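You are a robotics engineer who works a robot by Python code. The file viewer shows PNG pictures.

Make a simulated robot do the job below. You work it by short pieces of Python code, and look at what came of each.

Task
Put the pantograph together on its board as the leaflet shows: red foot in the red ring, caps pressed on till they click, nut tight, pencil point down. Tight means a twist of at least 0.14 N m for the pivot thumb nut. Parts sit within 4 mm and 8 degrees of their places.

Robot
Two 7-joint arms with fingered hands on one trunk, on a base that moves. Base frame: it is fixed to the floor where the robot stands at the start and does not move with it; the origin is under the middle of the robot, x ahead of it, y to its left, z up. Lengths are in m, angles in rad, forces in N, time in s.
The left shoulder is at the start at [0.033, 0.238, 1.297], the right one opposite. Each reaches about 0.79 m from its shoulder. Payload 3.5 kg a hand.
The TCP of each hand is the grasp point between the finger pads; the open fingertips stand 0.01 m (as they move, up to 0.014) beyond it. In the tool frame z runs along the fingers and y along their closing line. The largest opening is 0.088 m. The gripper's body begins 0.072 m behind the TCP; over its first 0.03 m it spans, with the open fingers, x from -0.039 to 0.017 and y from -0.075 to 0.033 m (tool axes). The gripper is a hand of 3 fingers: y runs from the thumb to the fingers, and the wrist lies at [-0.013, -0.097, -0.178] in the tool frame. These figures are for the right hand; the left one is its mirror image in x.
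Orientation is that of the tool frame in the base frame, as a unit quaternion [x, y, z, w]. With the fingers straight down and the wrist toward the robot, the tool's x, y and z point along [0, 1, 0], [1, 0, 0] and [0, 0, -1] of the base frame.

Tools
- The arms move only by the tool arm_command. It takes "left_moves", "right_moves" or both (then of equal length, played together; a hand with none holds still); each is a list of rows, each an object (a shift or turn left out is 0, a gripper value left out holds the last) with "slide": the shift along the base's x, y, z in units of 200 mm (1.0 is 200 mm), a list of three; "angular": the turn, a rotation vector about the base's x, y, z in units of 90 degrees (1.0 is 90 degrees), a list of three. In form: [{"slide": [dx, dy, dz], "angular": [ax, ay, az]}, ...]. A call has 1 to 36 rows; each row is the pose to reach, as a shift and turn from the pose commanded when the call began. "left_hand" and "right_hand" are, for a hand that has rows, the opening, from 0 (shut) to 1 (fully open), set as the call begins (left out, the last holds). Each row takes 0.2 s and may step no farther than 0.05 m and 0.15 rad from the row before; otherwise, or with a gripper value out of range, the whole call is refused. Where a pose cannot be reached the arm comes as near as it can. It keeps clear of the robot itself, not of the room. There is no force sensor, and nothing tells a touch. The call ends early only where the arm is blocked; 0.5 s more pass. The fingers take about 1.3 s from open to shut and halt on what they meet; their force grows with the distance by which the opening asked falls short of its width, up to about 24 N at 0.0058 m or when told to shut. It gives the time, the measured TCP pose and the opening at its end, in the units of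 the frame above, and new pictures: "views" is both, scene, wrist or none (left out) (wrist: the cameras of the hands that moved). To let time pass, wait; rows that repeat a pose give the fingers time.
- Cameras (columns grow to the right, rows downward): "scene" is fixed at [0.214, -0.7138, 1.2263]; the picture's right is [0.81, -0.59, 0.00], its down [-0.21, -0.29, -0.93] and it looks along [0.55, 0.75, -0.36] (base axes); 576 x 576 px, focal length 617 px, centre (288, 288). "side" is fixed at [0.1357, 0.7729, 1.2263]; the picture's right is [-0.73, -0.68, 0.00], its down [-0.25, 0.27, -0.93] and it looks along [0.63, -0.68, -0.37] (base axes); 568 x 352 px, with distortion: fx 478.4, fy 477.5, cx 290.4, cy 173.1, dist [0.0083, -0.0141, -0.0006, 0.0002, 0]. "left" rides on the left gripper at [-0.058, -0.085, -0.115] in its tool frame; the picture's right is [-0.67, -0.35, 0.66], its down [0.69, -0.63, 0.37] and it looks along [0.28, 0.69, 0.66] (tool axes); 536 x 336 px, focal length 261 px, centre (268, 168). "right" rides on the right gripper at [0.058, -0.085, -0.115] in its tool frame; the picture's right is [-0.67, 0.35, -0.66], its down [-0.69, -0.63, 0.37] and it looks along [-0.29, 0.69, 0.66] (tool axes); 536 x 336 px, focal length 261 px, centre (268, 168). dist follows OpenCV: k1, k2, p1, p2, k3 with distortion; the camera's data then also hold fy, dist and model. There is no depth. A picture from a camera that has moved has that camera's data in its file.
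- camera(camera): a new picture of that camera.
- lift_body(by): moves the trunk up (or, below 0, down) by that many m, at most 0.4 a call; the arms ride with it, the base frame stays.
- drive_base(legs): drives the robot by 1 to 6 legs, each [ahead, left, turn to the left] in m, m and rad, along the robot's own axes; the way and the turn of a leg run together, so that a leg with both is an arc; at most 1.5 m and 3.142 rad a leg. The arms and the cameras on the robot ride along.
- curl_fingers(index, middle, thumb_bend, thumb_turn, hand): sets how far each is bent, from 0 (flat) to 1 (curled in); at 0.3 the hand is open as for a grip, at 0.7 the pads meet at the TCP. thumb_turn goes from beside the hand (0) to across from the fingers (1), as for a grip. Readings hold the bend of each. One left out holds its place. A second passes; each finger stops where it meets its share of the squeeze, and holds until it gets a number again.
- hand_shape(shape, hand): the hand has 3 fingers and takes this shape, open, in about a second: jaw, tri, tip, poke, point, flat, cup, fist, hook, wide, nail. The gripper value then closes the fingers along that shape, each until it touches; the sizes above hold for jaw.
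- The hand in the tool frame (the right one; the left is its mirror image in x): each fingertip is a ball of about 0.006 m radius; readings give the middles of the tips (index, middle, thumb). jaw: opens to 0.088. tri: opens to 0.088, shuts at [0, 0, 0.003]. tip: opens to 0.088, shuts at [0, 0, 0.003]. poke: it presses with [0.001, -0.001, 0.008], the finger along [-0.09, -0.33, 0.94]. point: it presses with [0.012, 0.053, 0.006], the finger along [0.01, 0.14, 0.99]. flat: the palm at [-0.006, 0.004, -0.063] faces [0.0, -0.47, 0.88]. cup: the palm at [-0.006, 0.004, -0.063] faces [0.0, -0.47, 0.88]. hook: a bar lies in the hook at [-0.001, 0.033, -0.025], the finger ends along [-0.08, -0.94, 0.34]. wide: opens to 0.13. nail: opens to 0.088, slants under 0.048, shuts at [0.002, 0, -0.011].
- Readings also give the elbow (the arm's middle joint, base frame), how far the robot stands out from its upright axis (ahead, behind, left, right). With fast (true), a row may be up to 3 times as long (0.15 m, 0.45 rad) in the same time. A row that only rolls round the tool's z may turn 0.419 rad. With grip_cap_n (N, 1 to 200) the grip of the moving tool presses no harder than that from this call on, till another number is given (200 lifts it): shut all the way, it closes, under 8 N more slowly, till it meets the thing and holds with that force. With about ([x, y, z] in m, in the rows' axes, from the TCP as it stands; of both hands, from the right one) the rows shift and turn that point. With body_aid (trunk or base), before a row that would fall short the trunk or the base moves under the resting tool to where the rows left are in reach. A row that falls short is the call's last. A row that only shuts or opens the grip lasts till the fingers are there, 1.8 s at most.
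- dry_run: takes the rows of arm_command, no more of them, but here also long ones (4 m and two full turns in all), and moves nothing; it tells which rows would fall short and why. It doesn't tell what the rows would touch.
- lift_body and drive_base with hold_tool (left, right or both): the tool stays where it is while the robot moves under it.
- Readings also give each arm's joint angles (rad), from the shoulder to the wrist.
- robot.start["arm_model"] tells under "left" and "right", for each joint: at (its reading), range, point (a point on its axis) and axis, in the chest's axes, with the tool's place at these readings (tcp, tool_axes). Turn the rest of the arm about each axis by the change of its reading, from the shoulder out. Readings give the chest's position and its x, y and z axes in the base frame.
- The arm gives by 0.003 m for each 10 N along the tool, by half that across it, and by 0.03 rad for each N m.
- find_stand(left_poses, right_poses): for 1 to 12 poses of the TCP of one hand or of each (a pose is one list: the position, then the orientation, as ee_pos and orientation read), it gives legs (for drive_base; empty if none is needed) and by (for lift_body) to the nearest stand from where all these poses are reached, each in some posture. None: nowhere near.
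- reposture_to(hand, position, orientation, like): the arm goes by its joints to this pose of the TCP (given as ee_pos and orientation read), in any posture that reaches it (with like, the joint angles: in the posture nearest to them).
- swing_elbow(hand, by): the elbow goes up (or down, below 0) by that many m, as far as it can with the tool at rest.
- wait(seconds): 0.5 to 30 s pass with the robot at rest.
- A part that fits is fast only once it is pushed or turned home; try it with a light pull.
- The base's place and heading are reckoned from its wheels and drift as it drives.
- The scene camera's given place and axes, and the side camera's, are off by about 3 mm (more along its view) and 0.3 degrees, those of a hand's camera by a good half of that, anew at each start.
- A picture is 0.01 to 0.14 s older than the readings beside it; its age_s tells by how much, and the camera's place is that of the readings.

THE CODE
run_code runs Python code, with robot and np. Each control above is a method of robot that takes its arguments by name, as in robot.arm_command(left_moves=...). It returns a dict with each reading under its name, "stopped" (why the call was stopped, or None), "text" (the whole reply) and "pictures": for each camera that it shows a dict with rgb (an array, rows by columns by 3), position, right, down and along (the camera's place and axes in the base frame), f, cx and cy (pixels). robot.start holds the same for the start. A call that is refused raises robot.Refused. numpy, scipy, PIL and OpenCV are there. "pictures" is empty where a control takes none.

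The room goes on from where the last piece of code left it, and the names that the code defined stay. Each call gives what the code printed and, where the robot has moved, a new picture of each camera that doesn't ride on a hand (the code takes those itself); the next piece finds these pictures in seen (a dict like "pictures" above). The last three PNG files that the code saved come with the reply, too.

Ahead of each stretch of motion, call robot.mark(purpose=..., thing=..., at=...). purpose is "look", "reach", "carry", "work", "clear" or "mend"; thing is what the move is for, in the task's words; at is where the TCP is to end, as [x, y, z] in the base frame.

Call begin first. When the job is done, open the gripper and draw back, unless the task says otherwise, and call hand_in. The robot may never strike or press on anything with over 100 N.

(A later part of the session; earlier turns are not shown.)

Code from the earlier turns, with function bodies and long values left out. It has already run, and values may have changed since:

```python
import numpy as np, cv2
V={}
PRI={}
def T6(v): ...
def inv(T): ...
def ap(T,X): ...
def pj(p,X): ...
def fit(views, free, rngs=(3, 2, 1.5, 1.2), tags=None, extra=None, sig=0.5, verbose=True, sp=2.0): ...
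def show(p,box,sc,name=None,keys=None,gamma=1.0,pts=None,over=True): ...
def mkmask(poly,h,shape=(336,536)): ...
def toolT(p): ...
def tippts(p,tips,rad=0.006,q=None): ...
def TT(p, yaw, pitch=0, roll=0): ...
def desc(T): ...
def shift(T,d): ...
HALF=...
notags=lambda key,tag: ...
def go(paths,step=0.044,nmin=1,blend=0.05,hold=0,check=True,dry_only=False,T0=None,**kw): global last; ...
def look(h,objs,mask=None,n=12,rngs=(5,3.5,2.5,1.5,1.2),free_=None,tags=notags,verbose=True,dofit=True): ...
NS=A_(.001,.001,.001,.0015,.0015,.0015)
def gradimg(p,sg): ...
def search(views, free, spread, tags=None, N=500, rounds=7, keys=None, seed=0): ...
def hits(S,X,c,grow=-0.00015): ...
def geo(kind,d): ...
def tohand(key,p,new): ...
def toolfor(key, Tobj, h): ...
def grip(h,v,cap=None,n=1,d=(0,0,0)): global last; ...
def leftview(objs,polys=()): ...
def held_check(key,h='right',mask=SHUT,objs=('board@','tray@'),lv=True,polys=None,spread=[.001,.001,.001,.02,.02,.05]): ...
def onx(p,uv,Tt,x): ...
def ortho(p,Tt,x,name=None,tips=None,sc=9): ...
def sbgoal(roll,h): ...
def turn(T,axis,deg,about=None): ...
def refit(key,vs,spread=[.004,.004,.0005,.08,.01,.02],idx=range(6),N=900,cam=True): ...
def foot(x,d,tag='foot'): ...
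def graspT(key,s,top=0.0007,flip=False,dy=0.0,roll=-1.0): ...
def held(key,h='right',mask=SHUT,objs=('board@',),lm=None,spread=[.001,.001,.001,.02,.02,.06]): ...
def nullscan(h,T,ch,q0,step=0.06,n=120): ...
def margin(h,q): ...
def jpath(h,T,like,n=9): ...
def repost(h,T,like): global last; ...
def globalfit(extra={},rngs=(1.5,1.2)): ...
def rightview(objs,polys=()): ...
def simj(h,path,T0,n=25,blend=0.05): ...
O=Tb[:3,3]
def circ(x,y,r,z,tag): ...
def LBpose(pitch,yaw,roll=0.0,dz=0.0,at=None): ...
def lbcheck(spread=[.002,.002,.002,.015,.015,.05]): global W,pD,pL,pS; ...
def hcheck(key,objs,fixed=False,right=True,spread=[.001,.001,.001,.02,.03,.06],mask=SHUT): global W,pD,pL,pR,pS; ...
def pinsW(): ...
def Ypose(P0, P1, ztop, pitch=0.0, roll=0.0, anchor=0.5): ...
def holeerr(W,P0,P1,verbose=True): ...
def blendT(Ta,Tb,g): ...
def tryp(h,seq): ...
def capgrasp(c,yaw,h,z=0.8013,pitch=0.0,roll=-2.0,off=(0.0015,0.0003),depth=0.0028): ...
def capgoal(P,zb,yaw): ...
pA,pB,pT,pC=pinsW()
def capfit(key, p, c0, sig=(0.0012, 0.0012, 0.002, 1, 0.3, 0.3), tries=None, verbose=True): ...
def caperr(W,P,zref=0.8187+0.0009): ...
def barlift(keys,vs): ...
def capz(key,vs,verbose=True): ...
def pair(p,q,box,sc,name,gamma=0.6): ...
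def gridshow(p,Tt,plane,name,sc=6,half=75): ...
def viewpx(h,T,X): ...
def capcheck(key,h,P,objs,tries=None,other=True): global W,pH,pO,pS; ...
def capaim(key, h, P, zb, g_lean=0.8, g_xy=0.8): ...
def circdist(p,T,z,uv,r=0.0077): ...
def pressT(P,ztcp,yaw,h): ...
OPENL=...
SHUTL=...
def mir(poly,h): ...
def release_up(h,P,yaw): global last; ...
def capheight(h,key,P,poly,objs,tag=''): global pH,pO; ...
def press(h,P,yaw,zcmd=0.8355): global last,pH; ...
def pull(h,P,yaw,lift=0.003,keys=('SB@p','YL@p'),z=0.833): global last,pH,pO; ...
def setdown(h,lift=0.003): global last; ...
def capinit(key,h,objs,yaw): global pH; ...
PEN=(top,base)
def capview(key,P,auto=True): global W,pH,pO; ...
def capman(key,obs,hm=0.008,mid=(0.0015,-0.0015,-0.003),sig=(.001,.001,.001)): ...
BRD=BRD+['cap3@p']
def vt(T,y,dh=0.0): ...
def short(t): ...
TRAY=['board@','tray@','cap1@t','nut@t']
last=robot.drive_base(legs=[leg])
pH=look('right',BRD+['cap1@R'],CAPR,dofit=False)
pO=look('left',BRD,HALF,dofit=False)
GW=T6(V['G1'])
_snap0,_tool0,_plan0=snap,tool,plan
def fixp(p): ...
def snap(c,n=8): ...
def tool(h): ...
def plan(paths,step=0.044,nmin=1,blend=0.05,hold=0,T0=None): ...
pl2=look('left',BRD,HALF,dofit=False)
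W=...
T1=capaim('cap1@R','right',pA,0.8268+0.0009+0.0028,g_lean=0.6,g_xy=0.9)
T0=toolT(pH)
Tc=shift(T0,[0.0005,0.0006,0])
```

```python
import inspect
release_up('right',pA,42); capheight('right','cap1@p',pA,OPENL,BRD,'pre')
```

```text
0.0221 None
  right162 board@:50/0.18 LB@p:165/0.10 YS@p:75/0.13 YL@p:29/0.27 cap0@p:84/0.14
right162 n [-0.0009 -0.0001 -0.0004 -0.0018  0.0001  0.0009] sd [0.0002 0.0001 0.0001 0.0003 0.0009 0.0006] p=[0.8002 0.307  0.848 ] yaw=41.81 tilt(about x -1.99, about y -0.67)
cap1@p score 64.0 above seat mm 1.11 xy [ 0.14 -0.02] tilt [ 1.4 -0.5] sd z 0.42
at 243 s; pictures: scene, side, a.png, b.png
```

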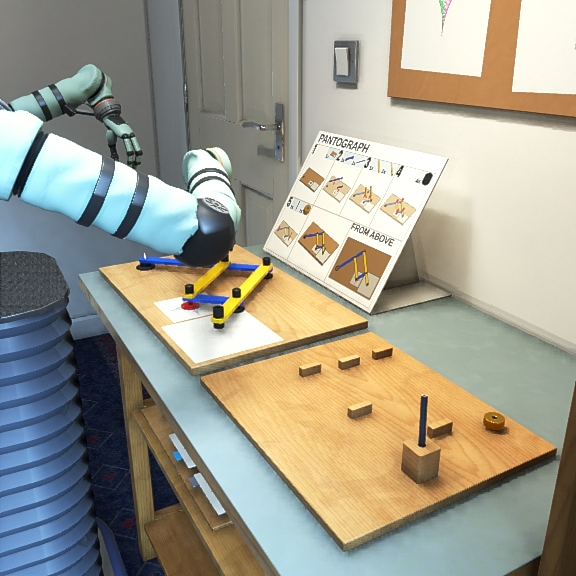

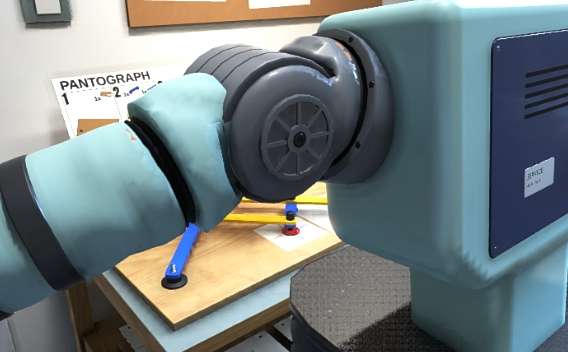

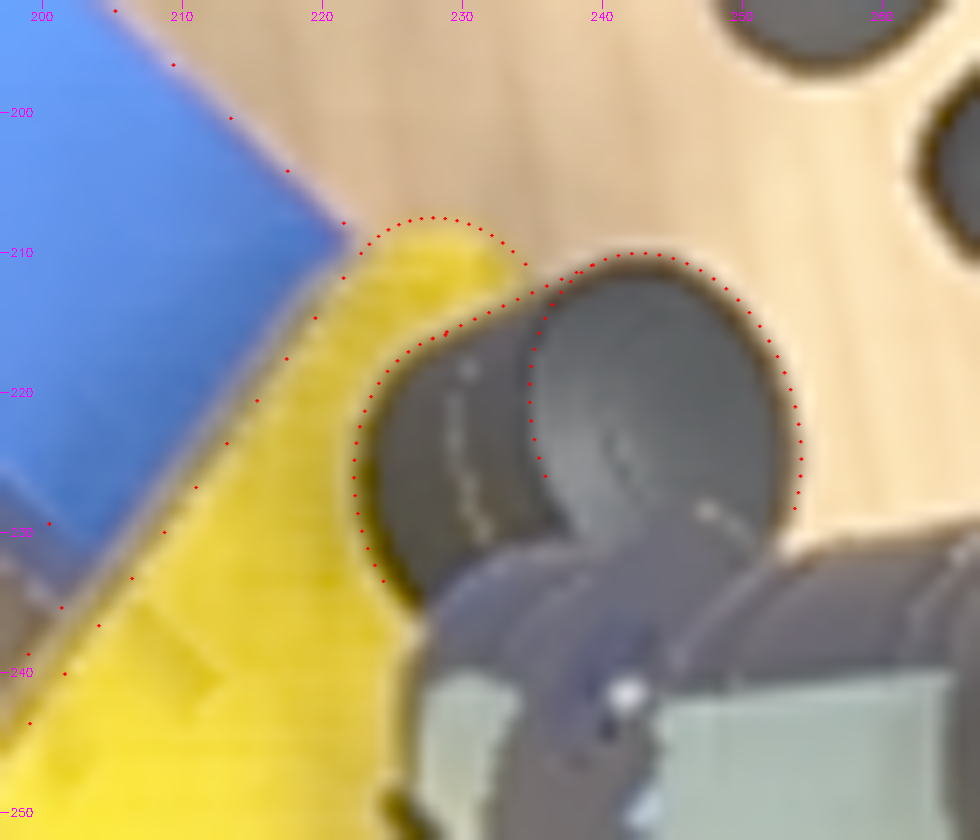

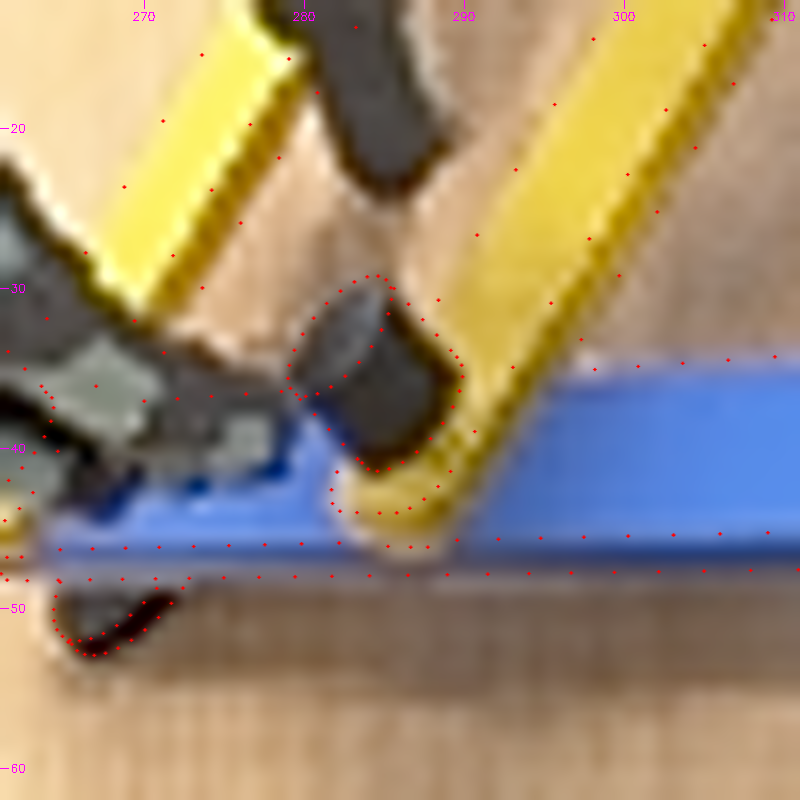

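```python
press('right',pA,42); capheight('right','cap1@p',pA,SHUTL,BRD,'post')
```

```text
None [[0.0056, 0.0027, 0.0033], [-0.0094, 0.0015, 0.0017], [-0.0011, -0.0043, 0.0014]] 245.3 []
  right164 board@:51/0.18 LB@p:174/0.12 YS@p:77/0.16 YL@p:29/0.25 cap0@p:85/0.12
right164 n [ 0.0009  0.0005 -0.      0.0013 -0.0002 -0.0001] sd [0.0002 0.0001 0.0001 0.0003 0.0009 0.0006] p=[0.8005 0.3064 0.8452] yaw=41.78 tilt(about x -2.11, about y -0.32)
held up by mm 9.7
right p=[0.7996 0.3077 0.847 ] yaw=41.71 tilt(about x -1.92, about y -0.13) | err mm [ -0.94   1.26 -10.61] mrad [ 0.3  4.7 -1.3] | ee-cam [0.8 0.9 0.5] w 0.0 elbow [0.5816, -0.0156, 0.9982] tips [[0.0056, 0.0027, 0.0033], [-0.0088, 0.0006, 0.0032], [-0.0011, -0.0043, 0.0014]]
t 246.3 chest [0.3073, 0.3033, 1.1369] base [0.2878, 0.3043, -0.154]
  right165 board@:49/0.20 LB@p:177/0.11 YS@p:77/0.17 YL@p:25/0.25 cap0@p:83/0.12
right165 n [ 0.0014  0.0003  0.0004 -0.0004  0.      0.0004] sd [0.0002 0.0001 0.0001 0.0003 0.0009 0.0006] p=[0.8009 0.3071 0.8476] yaw=41.73 tilt(about x -1.93, about y -0.14)
cap1@p score 49.8 above seat mm -0.05 xy [-0.22 -0.21] tilt [ 1.6 -0.9] sd z 0.57
at 246 s; pictures: scene, side, c.png, a.png, b.png
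```

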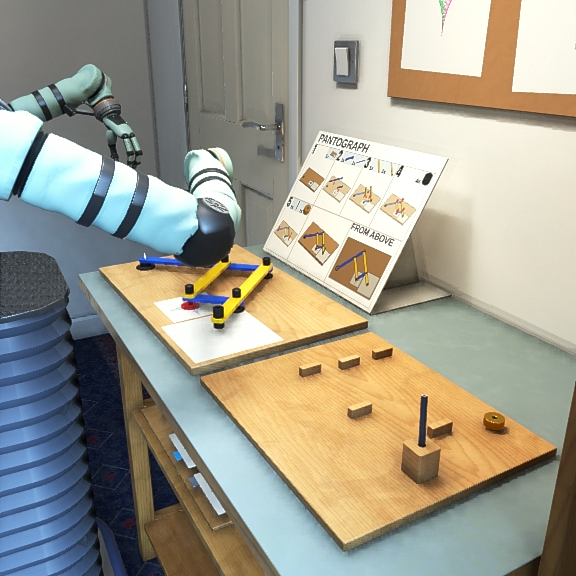

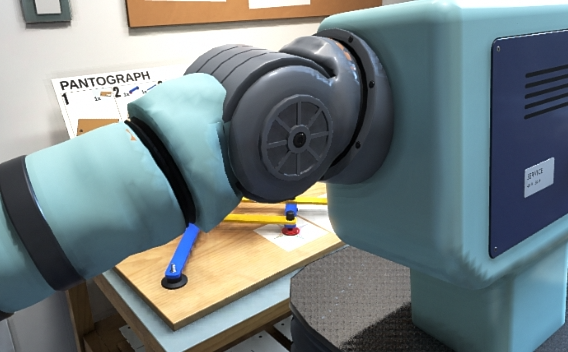

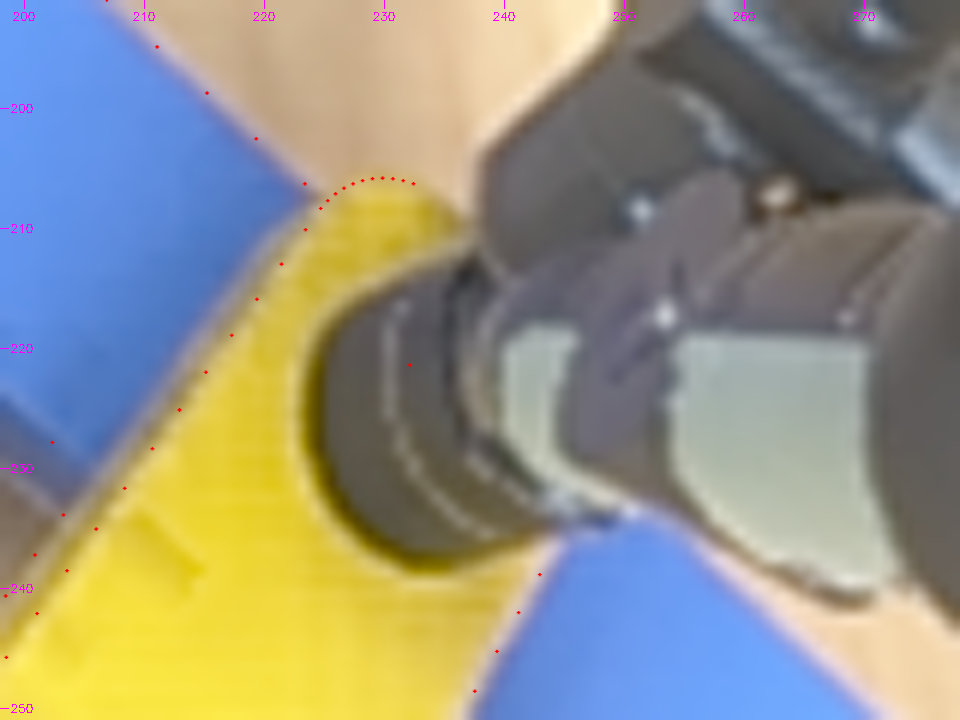

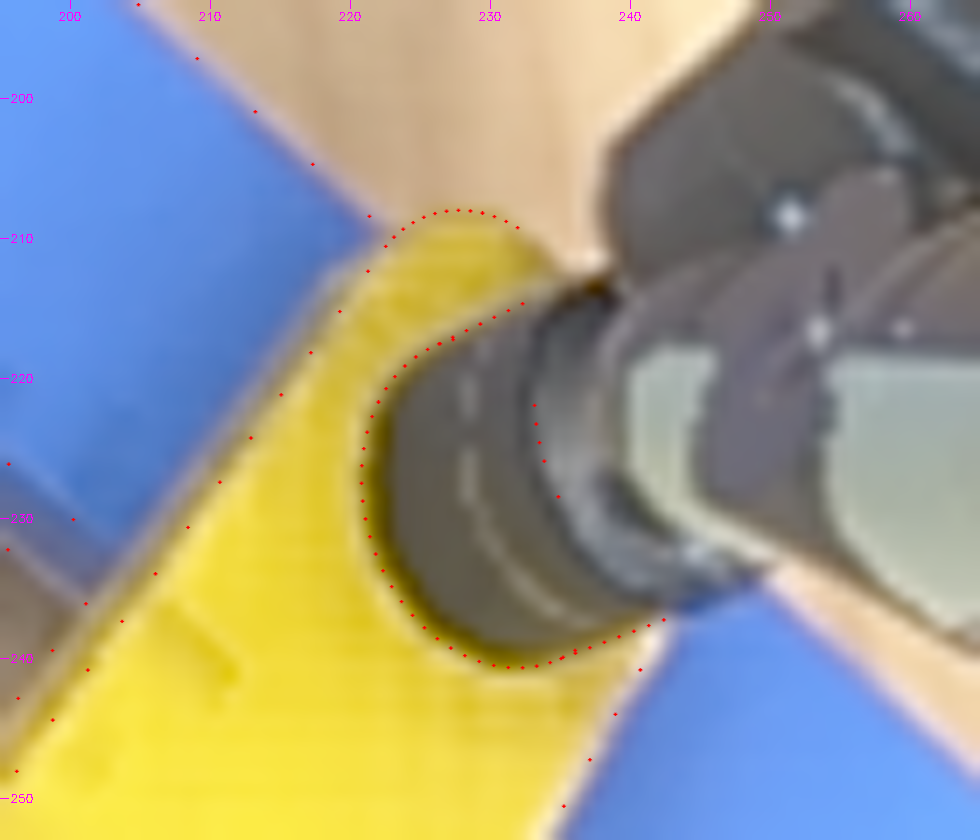

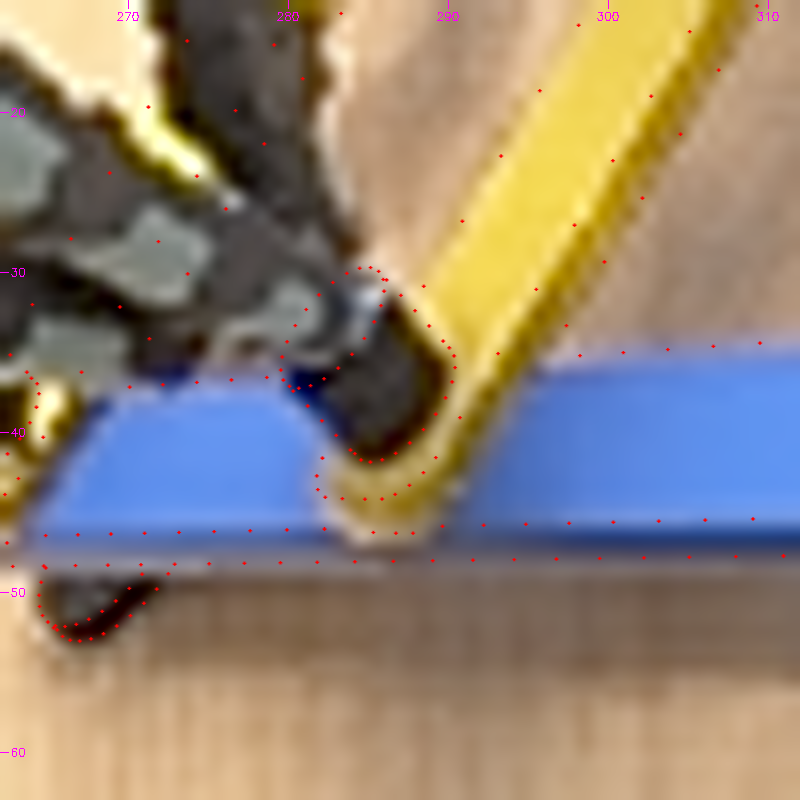

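```python
print(V['cap1@p'], BRD, TRAY)
V['cap1@p']=np.array([pA[0],pA[1],0.8196,0,0,0])
if 'cap1@p' not in BRD: BRD.append('cap1@p')
TRAY=[k for k in TRAY if k!='cap1@t']
ps=snap('scene',16)
print(PEN)
import linecache
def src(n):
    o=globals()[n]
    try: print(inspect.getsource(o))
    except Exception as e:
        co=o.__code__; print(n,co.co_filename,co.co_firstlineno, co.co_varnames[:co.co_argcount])
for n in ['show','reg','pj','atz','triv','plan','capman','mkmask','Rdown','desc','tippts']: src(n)
print([k for k in V if not k.startswith('n_')])
```

```text
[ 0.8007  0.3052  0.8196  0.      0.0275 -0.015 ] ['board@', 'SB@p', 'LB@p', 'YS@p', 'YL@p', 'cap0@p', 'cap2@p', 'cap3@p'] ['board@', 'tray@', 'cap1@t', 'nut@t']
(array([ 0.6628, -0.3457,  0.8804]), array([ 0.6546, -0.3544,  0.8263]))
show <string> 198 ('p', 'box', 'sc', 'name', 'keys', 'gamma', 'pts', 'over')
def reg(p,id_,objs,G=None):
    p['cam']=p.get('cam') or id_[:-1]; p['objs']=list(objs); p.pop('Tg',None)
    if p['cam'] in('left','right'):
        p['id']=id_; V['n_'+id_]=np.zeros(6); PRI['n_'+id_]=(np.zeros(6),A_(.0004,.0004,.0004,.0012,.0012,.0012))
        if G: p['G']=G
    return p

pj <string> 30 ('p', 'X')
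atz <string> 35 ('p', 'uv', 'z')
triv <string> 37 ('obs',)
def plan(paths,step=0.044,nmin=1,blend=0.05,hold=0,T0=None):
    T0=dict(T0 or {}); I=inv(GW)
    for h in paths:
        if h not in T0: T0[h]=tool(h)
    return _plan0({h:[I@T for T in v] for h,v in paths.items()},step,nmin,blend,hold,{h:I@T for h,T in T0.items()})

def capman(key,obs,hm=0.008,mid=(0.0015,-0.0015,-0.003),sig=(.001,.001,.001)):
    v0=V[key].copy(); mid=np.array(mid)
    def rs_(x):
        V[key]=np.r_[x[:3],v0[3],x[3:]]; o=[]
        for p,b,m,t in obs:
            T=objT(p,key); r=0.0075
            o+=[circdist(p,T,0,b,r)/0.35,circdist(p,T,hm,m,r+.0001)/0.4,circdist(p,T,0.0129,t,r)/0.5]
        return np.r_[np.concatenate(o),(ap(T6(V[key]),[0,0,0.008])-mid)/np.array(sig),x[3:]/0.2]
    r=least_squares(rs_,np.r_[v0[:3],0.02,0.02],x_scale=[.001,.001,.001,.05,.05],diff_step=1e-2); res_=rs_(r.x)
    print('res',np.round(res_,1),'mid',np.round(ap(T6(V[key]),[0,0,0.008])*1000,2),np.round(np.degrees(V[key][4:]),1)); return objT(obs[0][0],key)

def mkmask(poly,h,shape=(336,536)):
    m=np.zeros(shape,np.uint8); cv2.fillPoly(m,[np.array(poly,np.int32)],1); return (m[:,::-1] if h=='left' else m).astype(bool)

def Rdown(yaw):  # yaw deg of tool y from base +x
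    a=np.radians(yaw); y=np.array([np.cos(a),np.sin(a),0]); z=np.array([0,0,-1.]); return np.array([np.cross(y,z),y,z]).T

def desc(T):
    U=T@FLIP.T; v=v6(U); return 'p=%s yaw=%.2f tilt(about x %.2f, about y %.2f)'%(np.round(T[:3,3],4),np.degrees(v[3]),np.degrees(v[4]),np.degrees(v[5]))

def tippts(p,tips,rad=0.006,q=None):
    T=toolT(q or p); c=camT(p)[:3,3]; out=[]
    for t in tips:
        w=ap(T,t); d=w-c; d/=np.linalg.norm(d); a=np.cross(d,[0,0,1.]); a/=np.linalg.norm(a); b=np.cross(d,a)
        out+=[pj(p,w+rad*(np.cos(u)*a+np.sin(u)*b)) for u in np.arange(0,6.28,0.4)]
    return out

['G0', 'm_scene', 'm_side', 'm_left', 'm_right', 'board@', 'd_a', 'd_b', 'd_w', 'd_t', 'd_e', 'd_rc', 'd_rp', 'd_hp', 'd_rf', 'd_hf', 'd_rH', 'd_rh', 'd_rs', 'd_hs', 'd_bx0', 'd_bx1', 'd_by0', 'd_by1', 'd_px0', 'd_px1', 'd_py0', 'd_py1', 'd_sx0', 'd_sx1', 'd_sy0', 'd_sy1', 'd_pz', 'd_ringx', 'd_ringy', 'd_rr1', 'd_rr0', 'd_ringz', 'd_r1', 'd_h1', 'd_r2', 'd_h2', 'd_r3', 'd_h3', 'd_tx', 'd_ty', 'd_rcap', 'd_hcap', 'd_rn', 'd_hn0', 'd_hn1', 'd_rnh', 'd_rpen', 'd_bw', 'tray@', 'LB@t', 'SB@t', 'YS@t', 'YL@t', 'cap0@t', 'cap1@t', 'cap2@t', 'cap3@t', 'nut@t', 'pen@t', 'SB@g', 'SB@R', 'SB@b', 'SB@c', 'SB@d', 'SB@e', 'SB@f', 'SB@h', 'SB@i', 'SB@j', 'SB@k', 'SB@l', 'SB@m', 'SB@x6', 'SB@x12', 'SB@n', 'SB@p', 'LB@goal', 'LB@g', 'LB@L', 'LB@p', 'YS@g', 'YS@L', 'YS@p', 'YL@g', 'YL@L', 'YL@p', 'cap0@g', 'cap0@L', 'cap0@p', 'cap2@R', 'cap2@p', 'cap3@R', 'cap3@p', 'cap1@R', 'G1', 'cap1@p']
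at 246 s; pictures: none, as the robot has not moved
```

```python
ps['cam']='scene'; ps['objs']=[]
pts=[pj(ps,PEN[0]),pj(ps,PEN[1]),pj(ps,PEN[1]+[0,0,0.055])]
show(ps,(390,385,470,490),9,'a.png',keys=[],pts=pts)
show(ps,(265,190,400,315),8,'b.png',keys=[])
pP=ap(T6(V['YL@p']),[0.2592,0,0]); print(pP, pts)
show(ps,(175,275,265,350),11,'c.png',keys=[],pts=[pj(ps,[pP[0],pP[1],z]) for z in (0.7934,0.8007,0.8347)])
```

```text
[0.6552 0.078  0.8187] [array([424.4402, 395.6167]), array([421.2737, 445.3614]), array([425.4099, 400.9529])]
at 246 s; pictures: a.png, b.png, c.png
```

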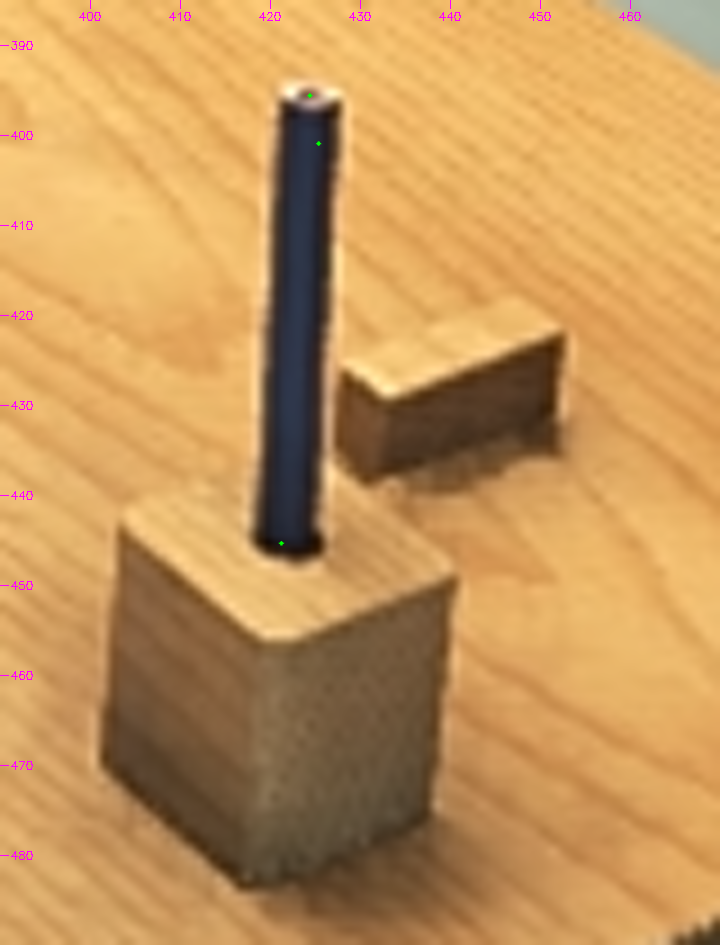

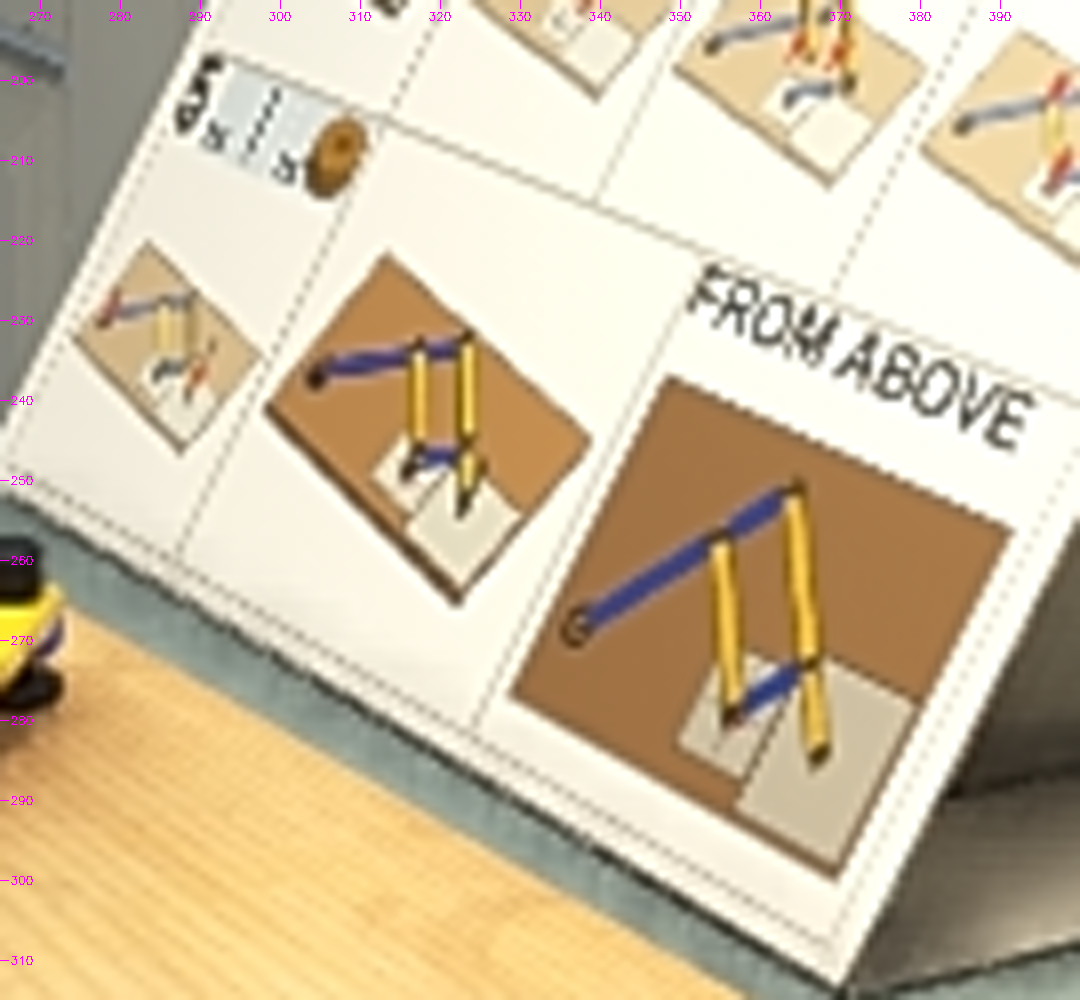

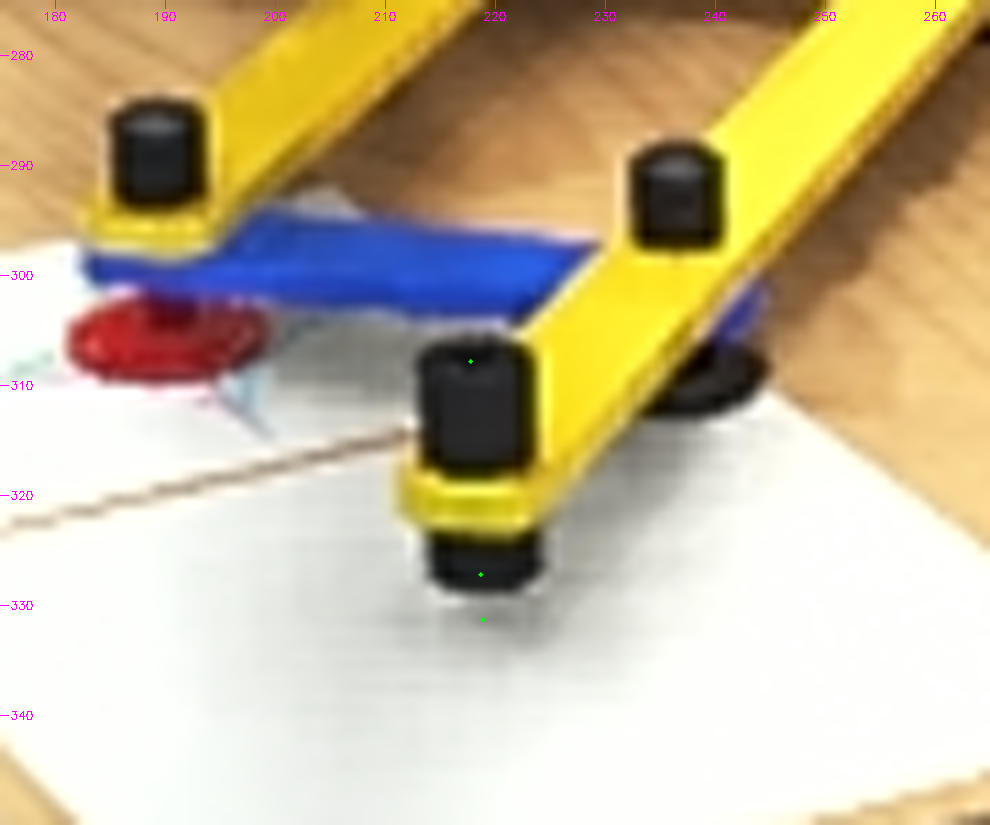

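```python
print({k:np.round(V[k],4) for k in ['d_rn','d_hn0','d_hn1','d_rnh','d_rpen','d_bw','nut@t']})
NYAW=-25
cn=V['nut@t'][:2]
Tpre=capgrasp(cn,NYAW,'right',z=0.7906+0.009+0.0015+0.035,off=(0.0015,0.0003))
T0=toolT(pH)
path=[shift(T0,[0,0,0.04]),TT([0.795,0.0,0.92],8),shift(Tpre,[0,0.04,0.05]),Tpre]
go({'right':path},T0={'right':T0},blend=0.05,dry_only=True)
Tg=shift(Tpre,[0,0,-0.035])
for ya in (120,140,150,160):
    seq=[path[1],Tpre,Tg,shift(Tg,[0,0,0.1]),TT([0.75,0.05,0.92],60),TT([O[0],O[1],0.87],ya),TT([O[0],O[1],0.826],ya)]
    for yb in (-20,-35,-50):
        print(ya,yb,tryp('right',seq+[TT([O[0],O[1],0.826],(ya+yb)/2),TT([O[0],O[1],0.826],yb)]))
print(last['right_joints'] if 'right_joints' in last else [k for k in last])
print([ (j['range']) for j in robot.start['arm_model']['right']['joints']] if 'joints' in robot.start['arm_model']['right'] else robot.start['arm_model']['right'])
```

```text
{'d_rn': array([0.0122]), 'd_hn0': array([0.0039]), 'd_hn1': array([0.0132]), 'd_rnh': array([0.0027]), 'd_rpen': array([0.0035]), 'd_bw': array([0.016]), 'nut@t': array([ 0.7922, -0.3483,  0.7906,  0.    ,  0.    ,  0.    ])}
19 every row is in reach
120 -20 every row is in reach
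120 -35 every row is in reach
120 -50 right hand would fall short: row 9 (row 9: the arm would meet the robot's body; short by 0.0 m and 0.262 rad; no clear posture reaches the last pose from here; it does with the base 0.071 m ahead and 
140 -20 every row is in reach
140 -35 every row is in reach
140 -50 right hand would fall short: row 9 (row 9: the arm would meet the robot's body; short by 0.0 m and 0.279 rad; no clear posture reaches the last pose from here; it does with the base 0.071 m ahead and 
150 -20 every row is in reach
150 -35 every row is in reach
150 -50 right hand would fall short: row 9 (row 9: the arm would meet the robot's body; short by 0.001 m and 0.279 rad; no clear posture reaches the last pose from here; it does with the base 0.071 m ahead an
160 -20 right hand would fall short: row 6, 7 (row 6: the arm would meet the robot's body; short by 0.004 m and 0.017 rad; another posture of the arm reaches the last pose; with body_aid the robot looks for a
160 -35 right hand would fall short: row 6, 7 (row 6: the arm would meet the robot's body; short by 0.004 m and 0.017 rad; the last pose is in reach with the trunk moved by -0.05 m; with body_aid the robot lo
160 -50 right hand would fall short: row 6, 7, 9 (row 6: the arm would meet the robot's body; short by 0.004 m and 0.017 rad; no clear posture reaches the last pose from here; it does with the base 0.071 m ah
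['stopped', 'text', 'time', 'left_ee_pos', 'left_orientation', 'left_grip_width', 'left_shape', 'left_bend', 'left_fingertips', 'left_joint angles', 'left_elbow', 'right_ee_pos', 'right_orientation', 'right_grip_width', 'right_shape', 'right_bend', 'right_fingertips', 'right_joint angles', 'right_elbow', "right joints allow a turn about the tool's z of", 'trunk travel left (down, up)', 'robot x, y, heading', 'stands out', 'chest position', 'chest axes', 'pictures']
{'at': [0.40631, -0.01187, 0.12409, 2.33106, 1.21231, -2.80981, 1.2151], 'range': [[-1.15192, 2.96706], [-0.40143, 2.56563], [-2.56563, 2.56563], [0.03491, 2.51327], [-2.86234, 2.86234], [-2.86234, 2.86234], [-3.00197, 3.00197]], 'point': [[0.0372, -0.1733, 0.0011], [0.0451, -0.2402, 0.0027], [0.0792, -0.237, -0.0809], [0.1857, -0.2298, -0.265], [0.2495, -0.2319, -0.1934], [0.3293, -0.2376, -0.0162], [0.3635, -0.2376, -0.0593]], 'axis': [[-0.0006, -0.9554, 0.2953], [-0.9177, -0.1167, -0.3796], [0.3782, 0.035, -0.9251], [0.0068, -0.9994, -0.035], [0.4101, -0.0292, 0.9116], [0.9467, -0.3016, 0.1131], [0.622, 0.0002, -0.783]], 'slides': [False, False, False, False, False, False, False], 'tcp': [0.4306, -0.2249, -0.1915], 'tool_axes': [[-0.0001, 1.0, 0.0002], [0.9997, 0.0, 0.0255], [0.0255, 0.0002, -0.9997]]}
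at 246 s; pictures: scene, side
```

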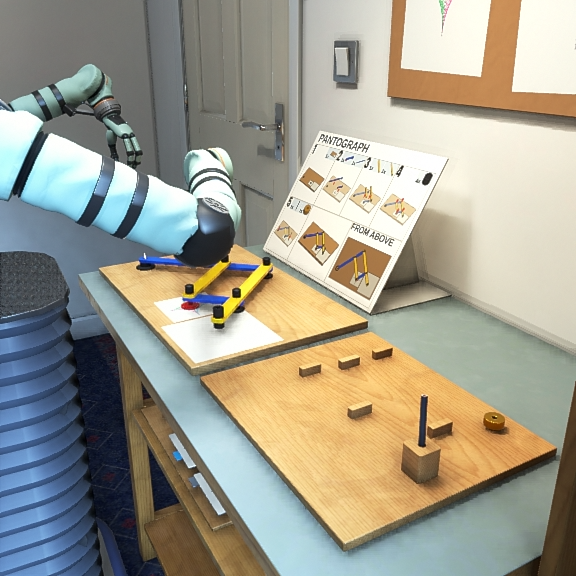

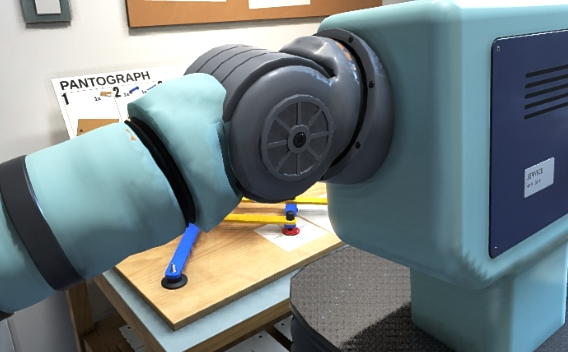

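```python
NYAW=-20
Tpre=capgrasp(cn,NYAW,'right',z=0.7906+0.009+0.0015+0.030,off=(0.0015,0.0003))
T0=toolT(pH)
path=[shift(T0,[0,0,0.04]),TT([0.795,0.0,0.915],10),shift(Tpre,[0,0.04,0.05]),Tpre]
robot.mark(purpose='reach',thing='pivot thumb nut',at=[float(v) for v in Tpre[:3,3]-[0,0,0.03]])
go({'right':path},T0={'right':T0},blend=0.05,right_hand=0.46,grip_cap_n=24)
pH=look('right',TRAY,mir(OPENL,'right'),dofit=False)
show(pH,(0,0,536,336),2,'a.png',gamma=0.7,pts=[pj(pH,PEN[0]),pj(pH,PEN[1])])
```

```text
right p=[ 0.7903 -0.3491  0.8328] yaw=-19.61 tilt(about x -2.15, about y 0.10) | err mm [-2.04 -2.32  1.67] mrad [ 0.8 -3.   6.9] | ee-cam [5.8 2.3 0.4] w 0.039 elbow [0.4317, -0.2152, 1.0502] tips [[0.0051, 0.026, 0.004], [-0.0085, 0.0264, 0.004], [-0.0004, -0.0266, 0.0022]]
t 251.1 chest [0.306, 0.3008, 1.1363] base [0.2877, 0.3042, -0.154]
at 251 s; pictures: scene, side, a.png
```

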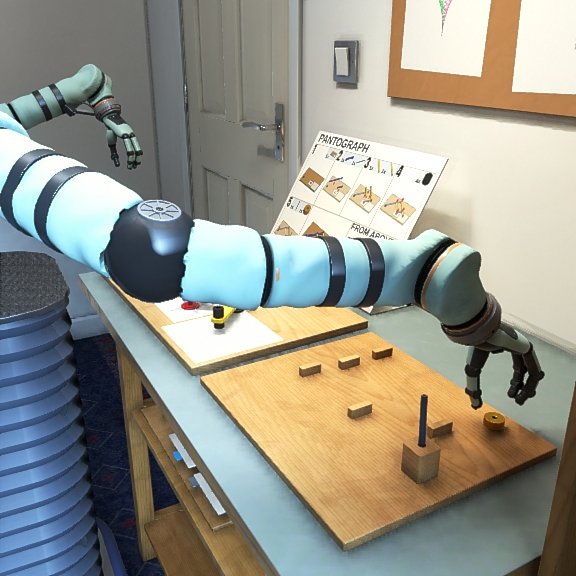

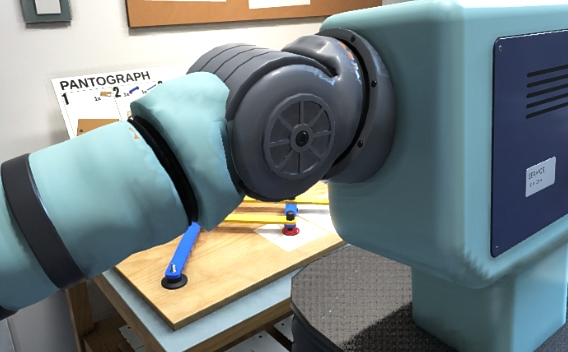

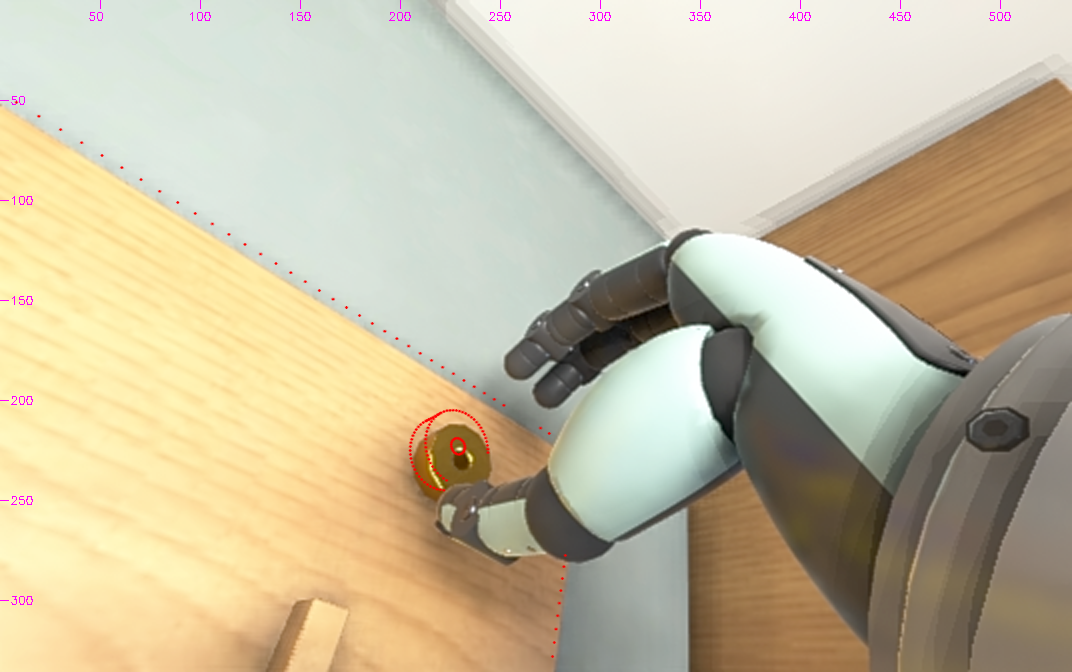

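```python
print(NS, HALF, OPENL)
M46=[(217,245),(235,238),(268,236),(274,222),(262,200),(250,180),(270,150),(335,110),(400,110),(536,150),(536,336),(430,336),(360,240),(305,285),(255,283),(215,265)]
pH['mask']=mkmask(M46,'right')
k='n_'+pH['id']; PRI[k]=(np.zeros(6),np.array([.005,.005,.003,.003,.003,.003]))
G,SD=fit([pH],{k:None},rngs=(10,8,6,4,2.5,1.5,1.2),tags=notags)
print(V[k],SD[k],desc(toolT(pH)))
show(pH,(150,150,310,336),5,'a.png',gamma=0.7)
show(pH,(195,195,265,260),14,'b.png',gamma=0.7)
ps=snap('scene',12); ps['cam']='scene'; ps['objs']=['nut@t']
show(ps,(455,360,555,445),10,'c.png',gamma=0.7,pts=tippts(ps,last['right_fingertips'],q=pH))
```

```text
[0.001  0.001  0.001  0.0015 0.0015 0.0015] [(536, 150), (478, 178), (400, 122), (350, 110), (330, 116), (294, 130), (268, 152), (249, 178), (250, 190), (263, 194), (264, 204), (278, 208), (270, 232), (255, 238), (228, 238), (216, 250), (216, 266), (240, 282), (270, 284), (290, 286), (310, 274), (366, 238), (385, 290), (425, 336), (536, 336)] [(0, 150), (58, 178), (136, 122), (186, 110), (206, 116), (246, 135), (262, 158), (285, 175), (291, 192), (285, 203), (272, 214), (258, 214), (258, 232), (277, 232), (300, 230), (311, 238), (312, 256), (272, 278), (226, 280), (170, 238), (151, 290), (111, 336), (0, 336)]
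  right167 tray@:45/0.08 nut@t:82/0.21
[-0.0013 -0.0044  0.0003 -0.0039  0.0006  0.002 ] [0.0005 0.0004 0.0005 0.001  0.0028 0.0022] p=[ 0.7942 -0.3464  0.8336] yaw=-19.40 tilt(about x -2.18, about y -0.04)
at 251 s; pictures: a.png, b.png, c.png
```

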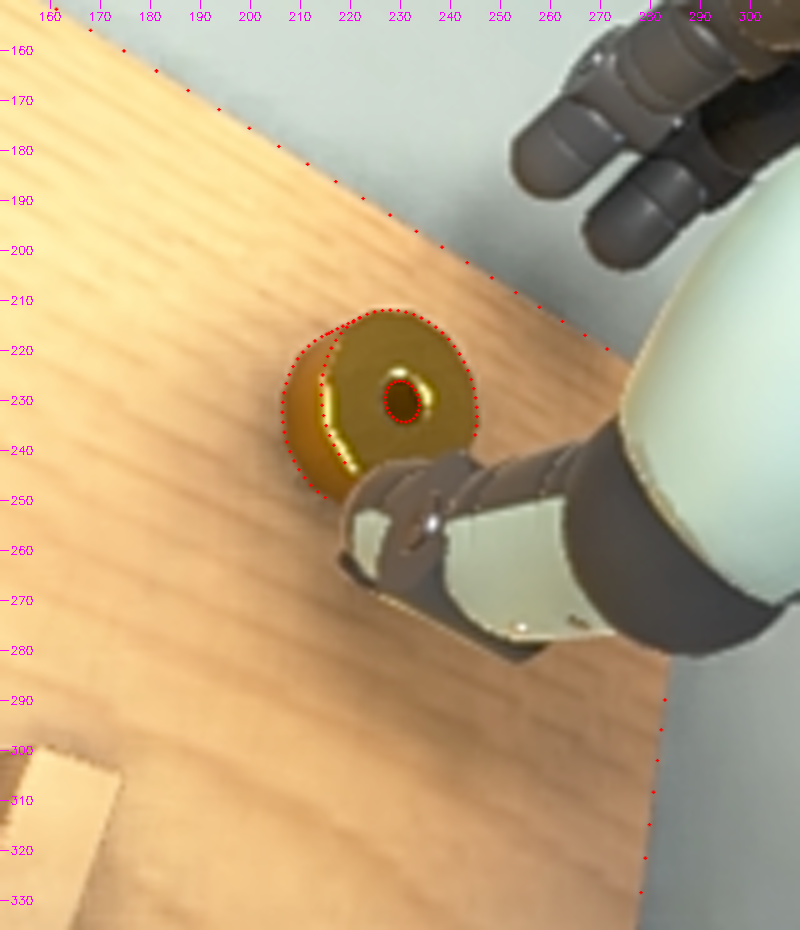

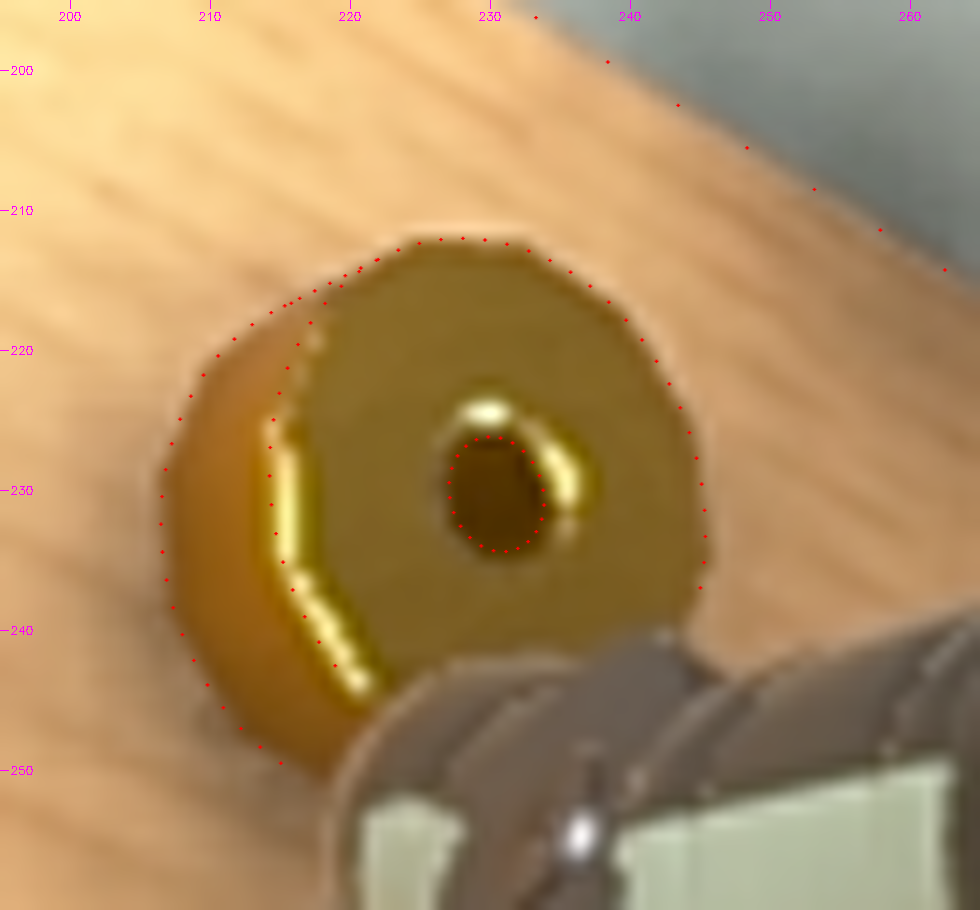

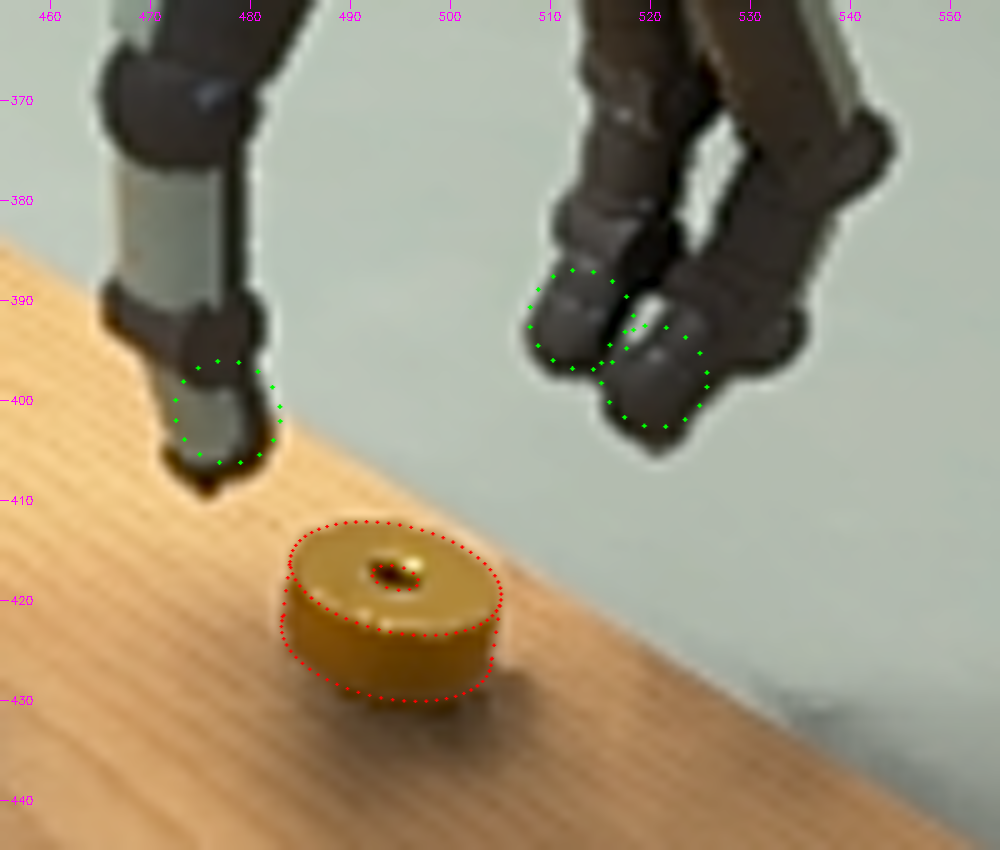

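```python
T0=toolT(pH)
Tg=capgrasp(cn,NYAW,'right',z=0.8035,off=(0.0015,0.0005))
print([np.round(ap(Tg,t),4) for t in [[0.0051,0.0175,0.0038],[-0.0085,0.0175,0.0038],[-0.0004,-0.0176,0.0022]]])
go({'right':[shift(Tg,[0,0,0.012]),Tg]},T0={'right':T0},blend=0.006,nmin=4,right_hand=0.40)
nprev=V['n_'+pH['id']].copy()
pH=look('right',TRAY,M46,dofit=False); k='n_'+pH['id']; V[k]=nprev.copy(); PRI[k]=(nprev,np.array([.002,.002,.0015,.002,.002,.002]))
G,SD=fit([pH],{k:None},rngs=(4,2.5,1.5,1.2),tags=notags)
print(V[k],SD[k],desc(toolT(pH))); print('nut in tool',np.round(ap(inv(toolT(pH)),V['nut@t'][:3]+[0,0,0.0094])*1000,1))
show(pH,(205,160,305,270),9,'b.png',gamma=0.7)
ps=snap('scene',12); ps['cam']='scene'; ps['objs']=['nut@t']
show(ps,(455,380,545,445),11,'c.png',gamma=0.7,pts=tippts(ps,last['right_fingertips'],q=pH))
```

```text
[array([ 0.8104, -0.3479,  0.8003]), array([ 0.8058, -0.3607,  0.8003]), array([ 0.7756, -0.3411,  0.8007])]
right p=[ 0.7916 -0.347   0.8037] yaw=-20.15 tilt(about x -2.12, about y 0.20) | err mm [-0.5  -0.3   0.25] mrad [ 2.5 -3.1 -2.4] | ee-cam [ 3.3  0.6 -1.3] w 0.0357 elbow [0.4319, -0.2058, 1.0359] tips [[0.0047, 0.023, 0.003], [-0.009, 0.0244, 0.0041], [-0.0001, -0.0241, 0.0025]]
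t 252.2 chest [0.306, 0.3008, 1.1363] base [0.2877, 0.3042, -0.154]
  right168 tray@:35/0.04 nut@t:70/0.25
[-0.001  -0.0013  0.0004 -0.0046  0.0008  0.0014] [0.0003 0.0003 0.0004 0.0008 0.0019 0.0018] p=[ 0.7931 -0.346   0.8036] yaw=-19.93 tilt(about x -2.13, about y 0.00)
nut in tool [-2.4 -0.2  3.6]
at 252 s; pictures: scene, side, b.png, c.png
```

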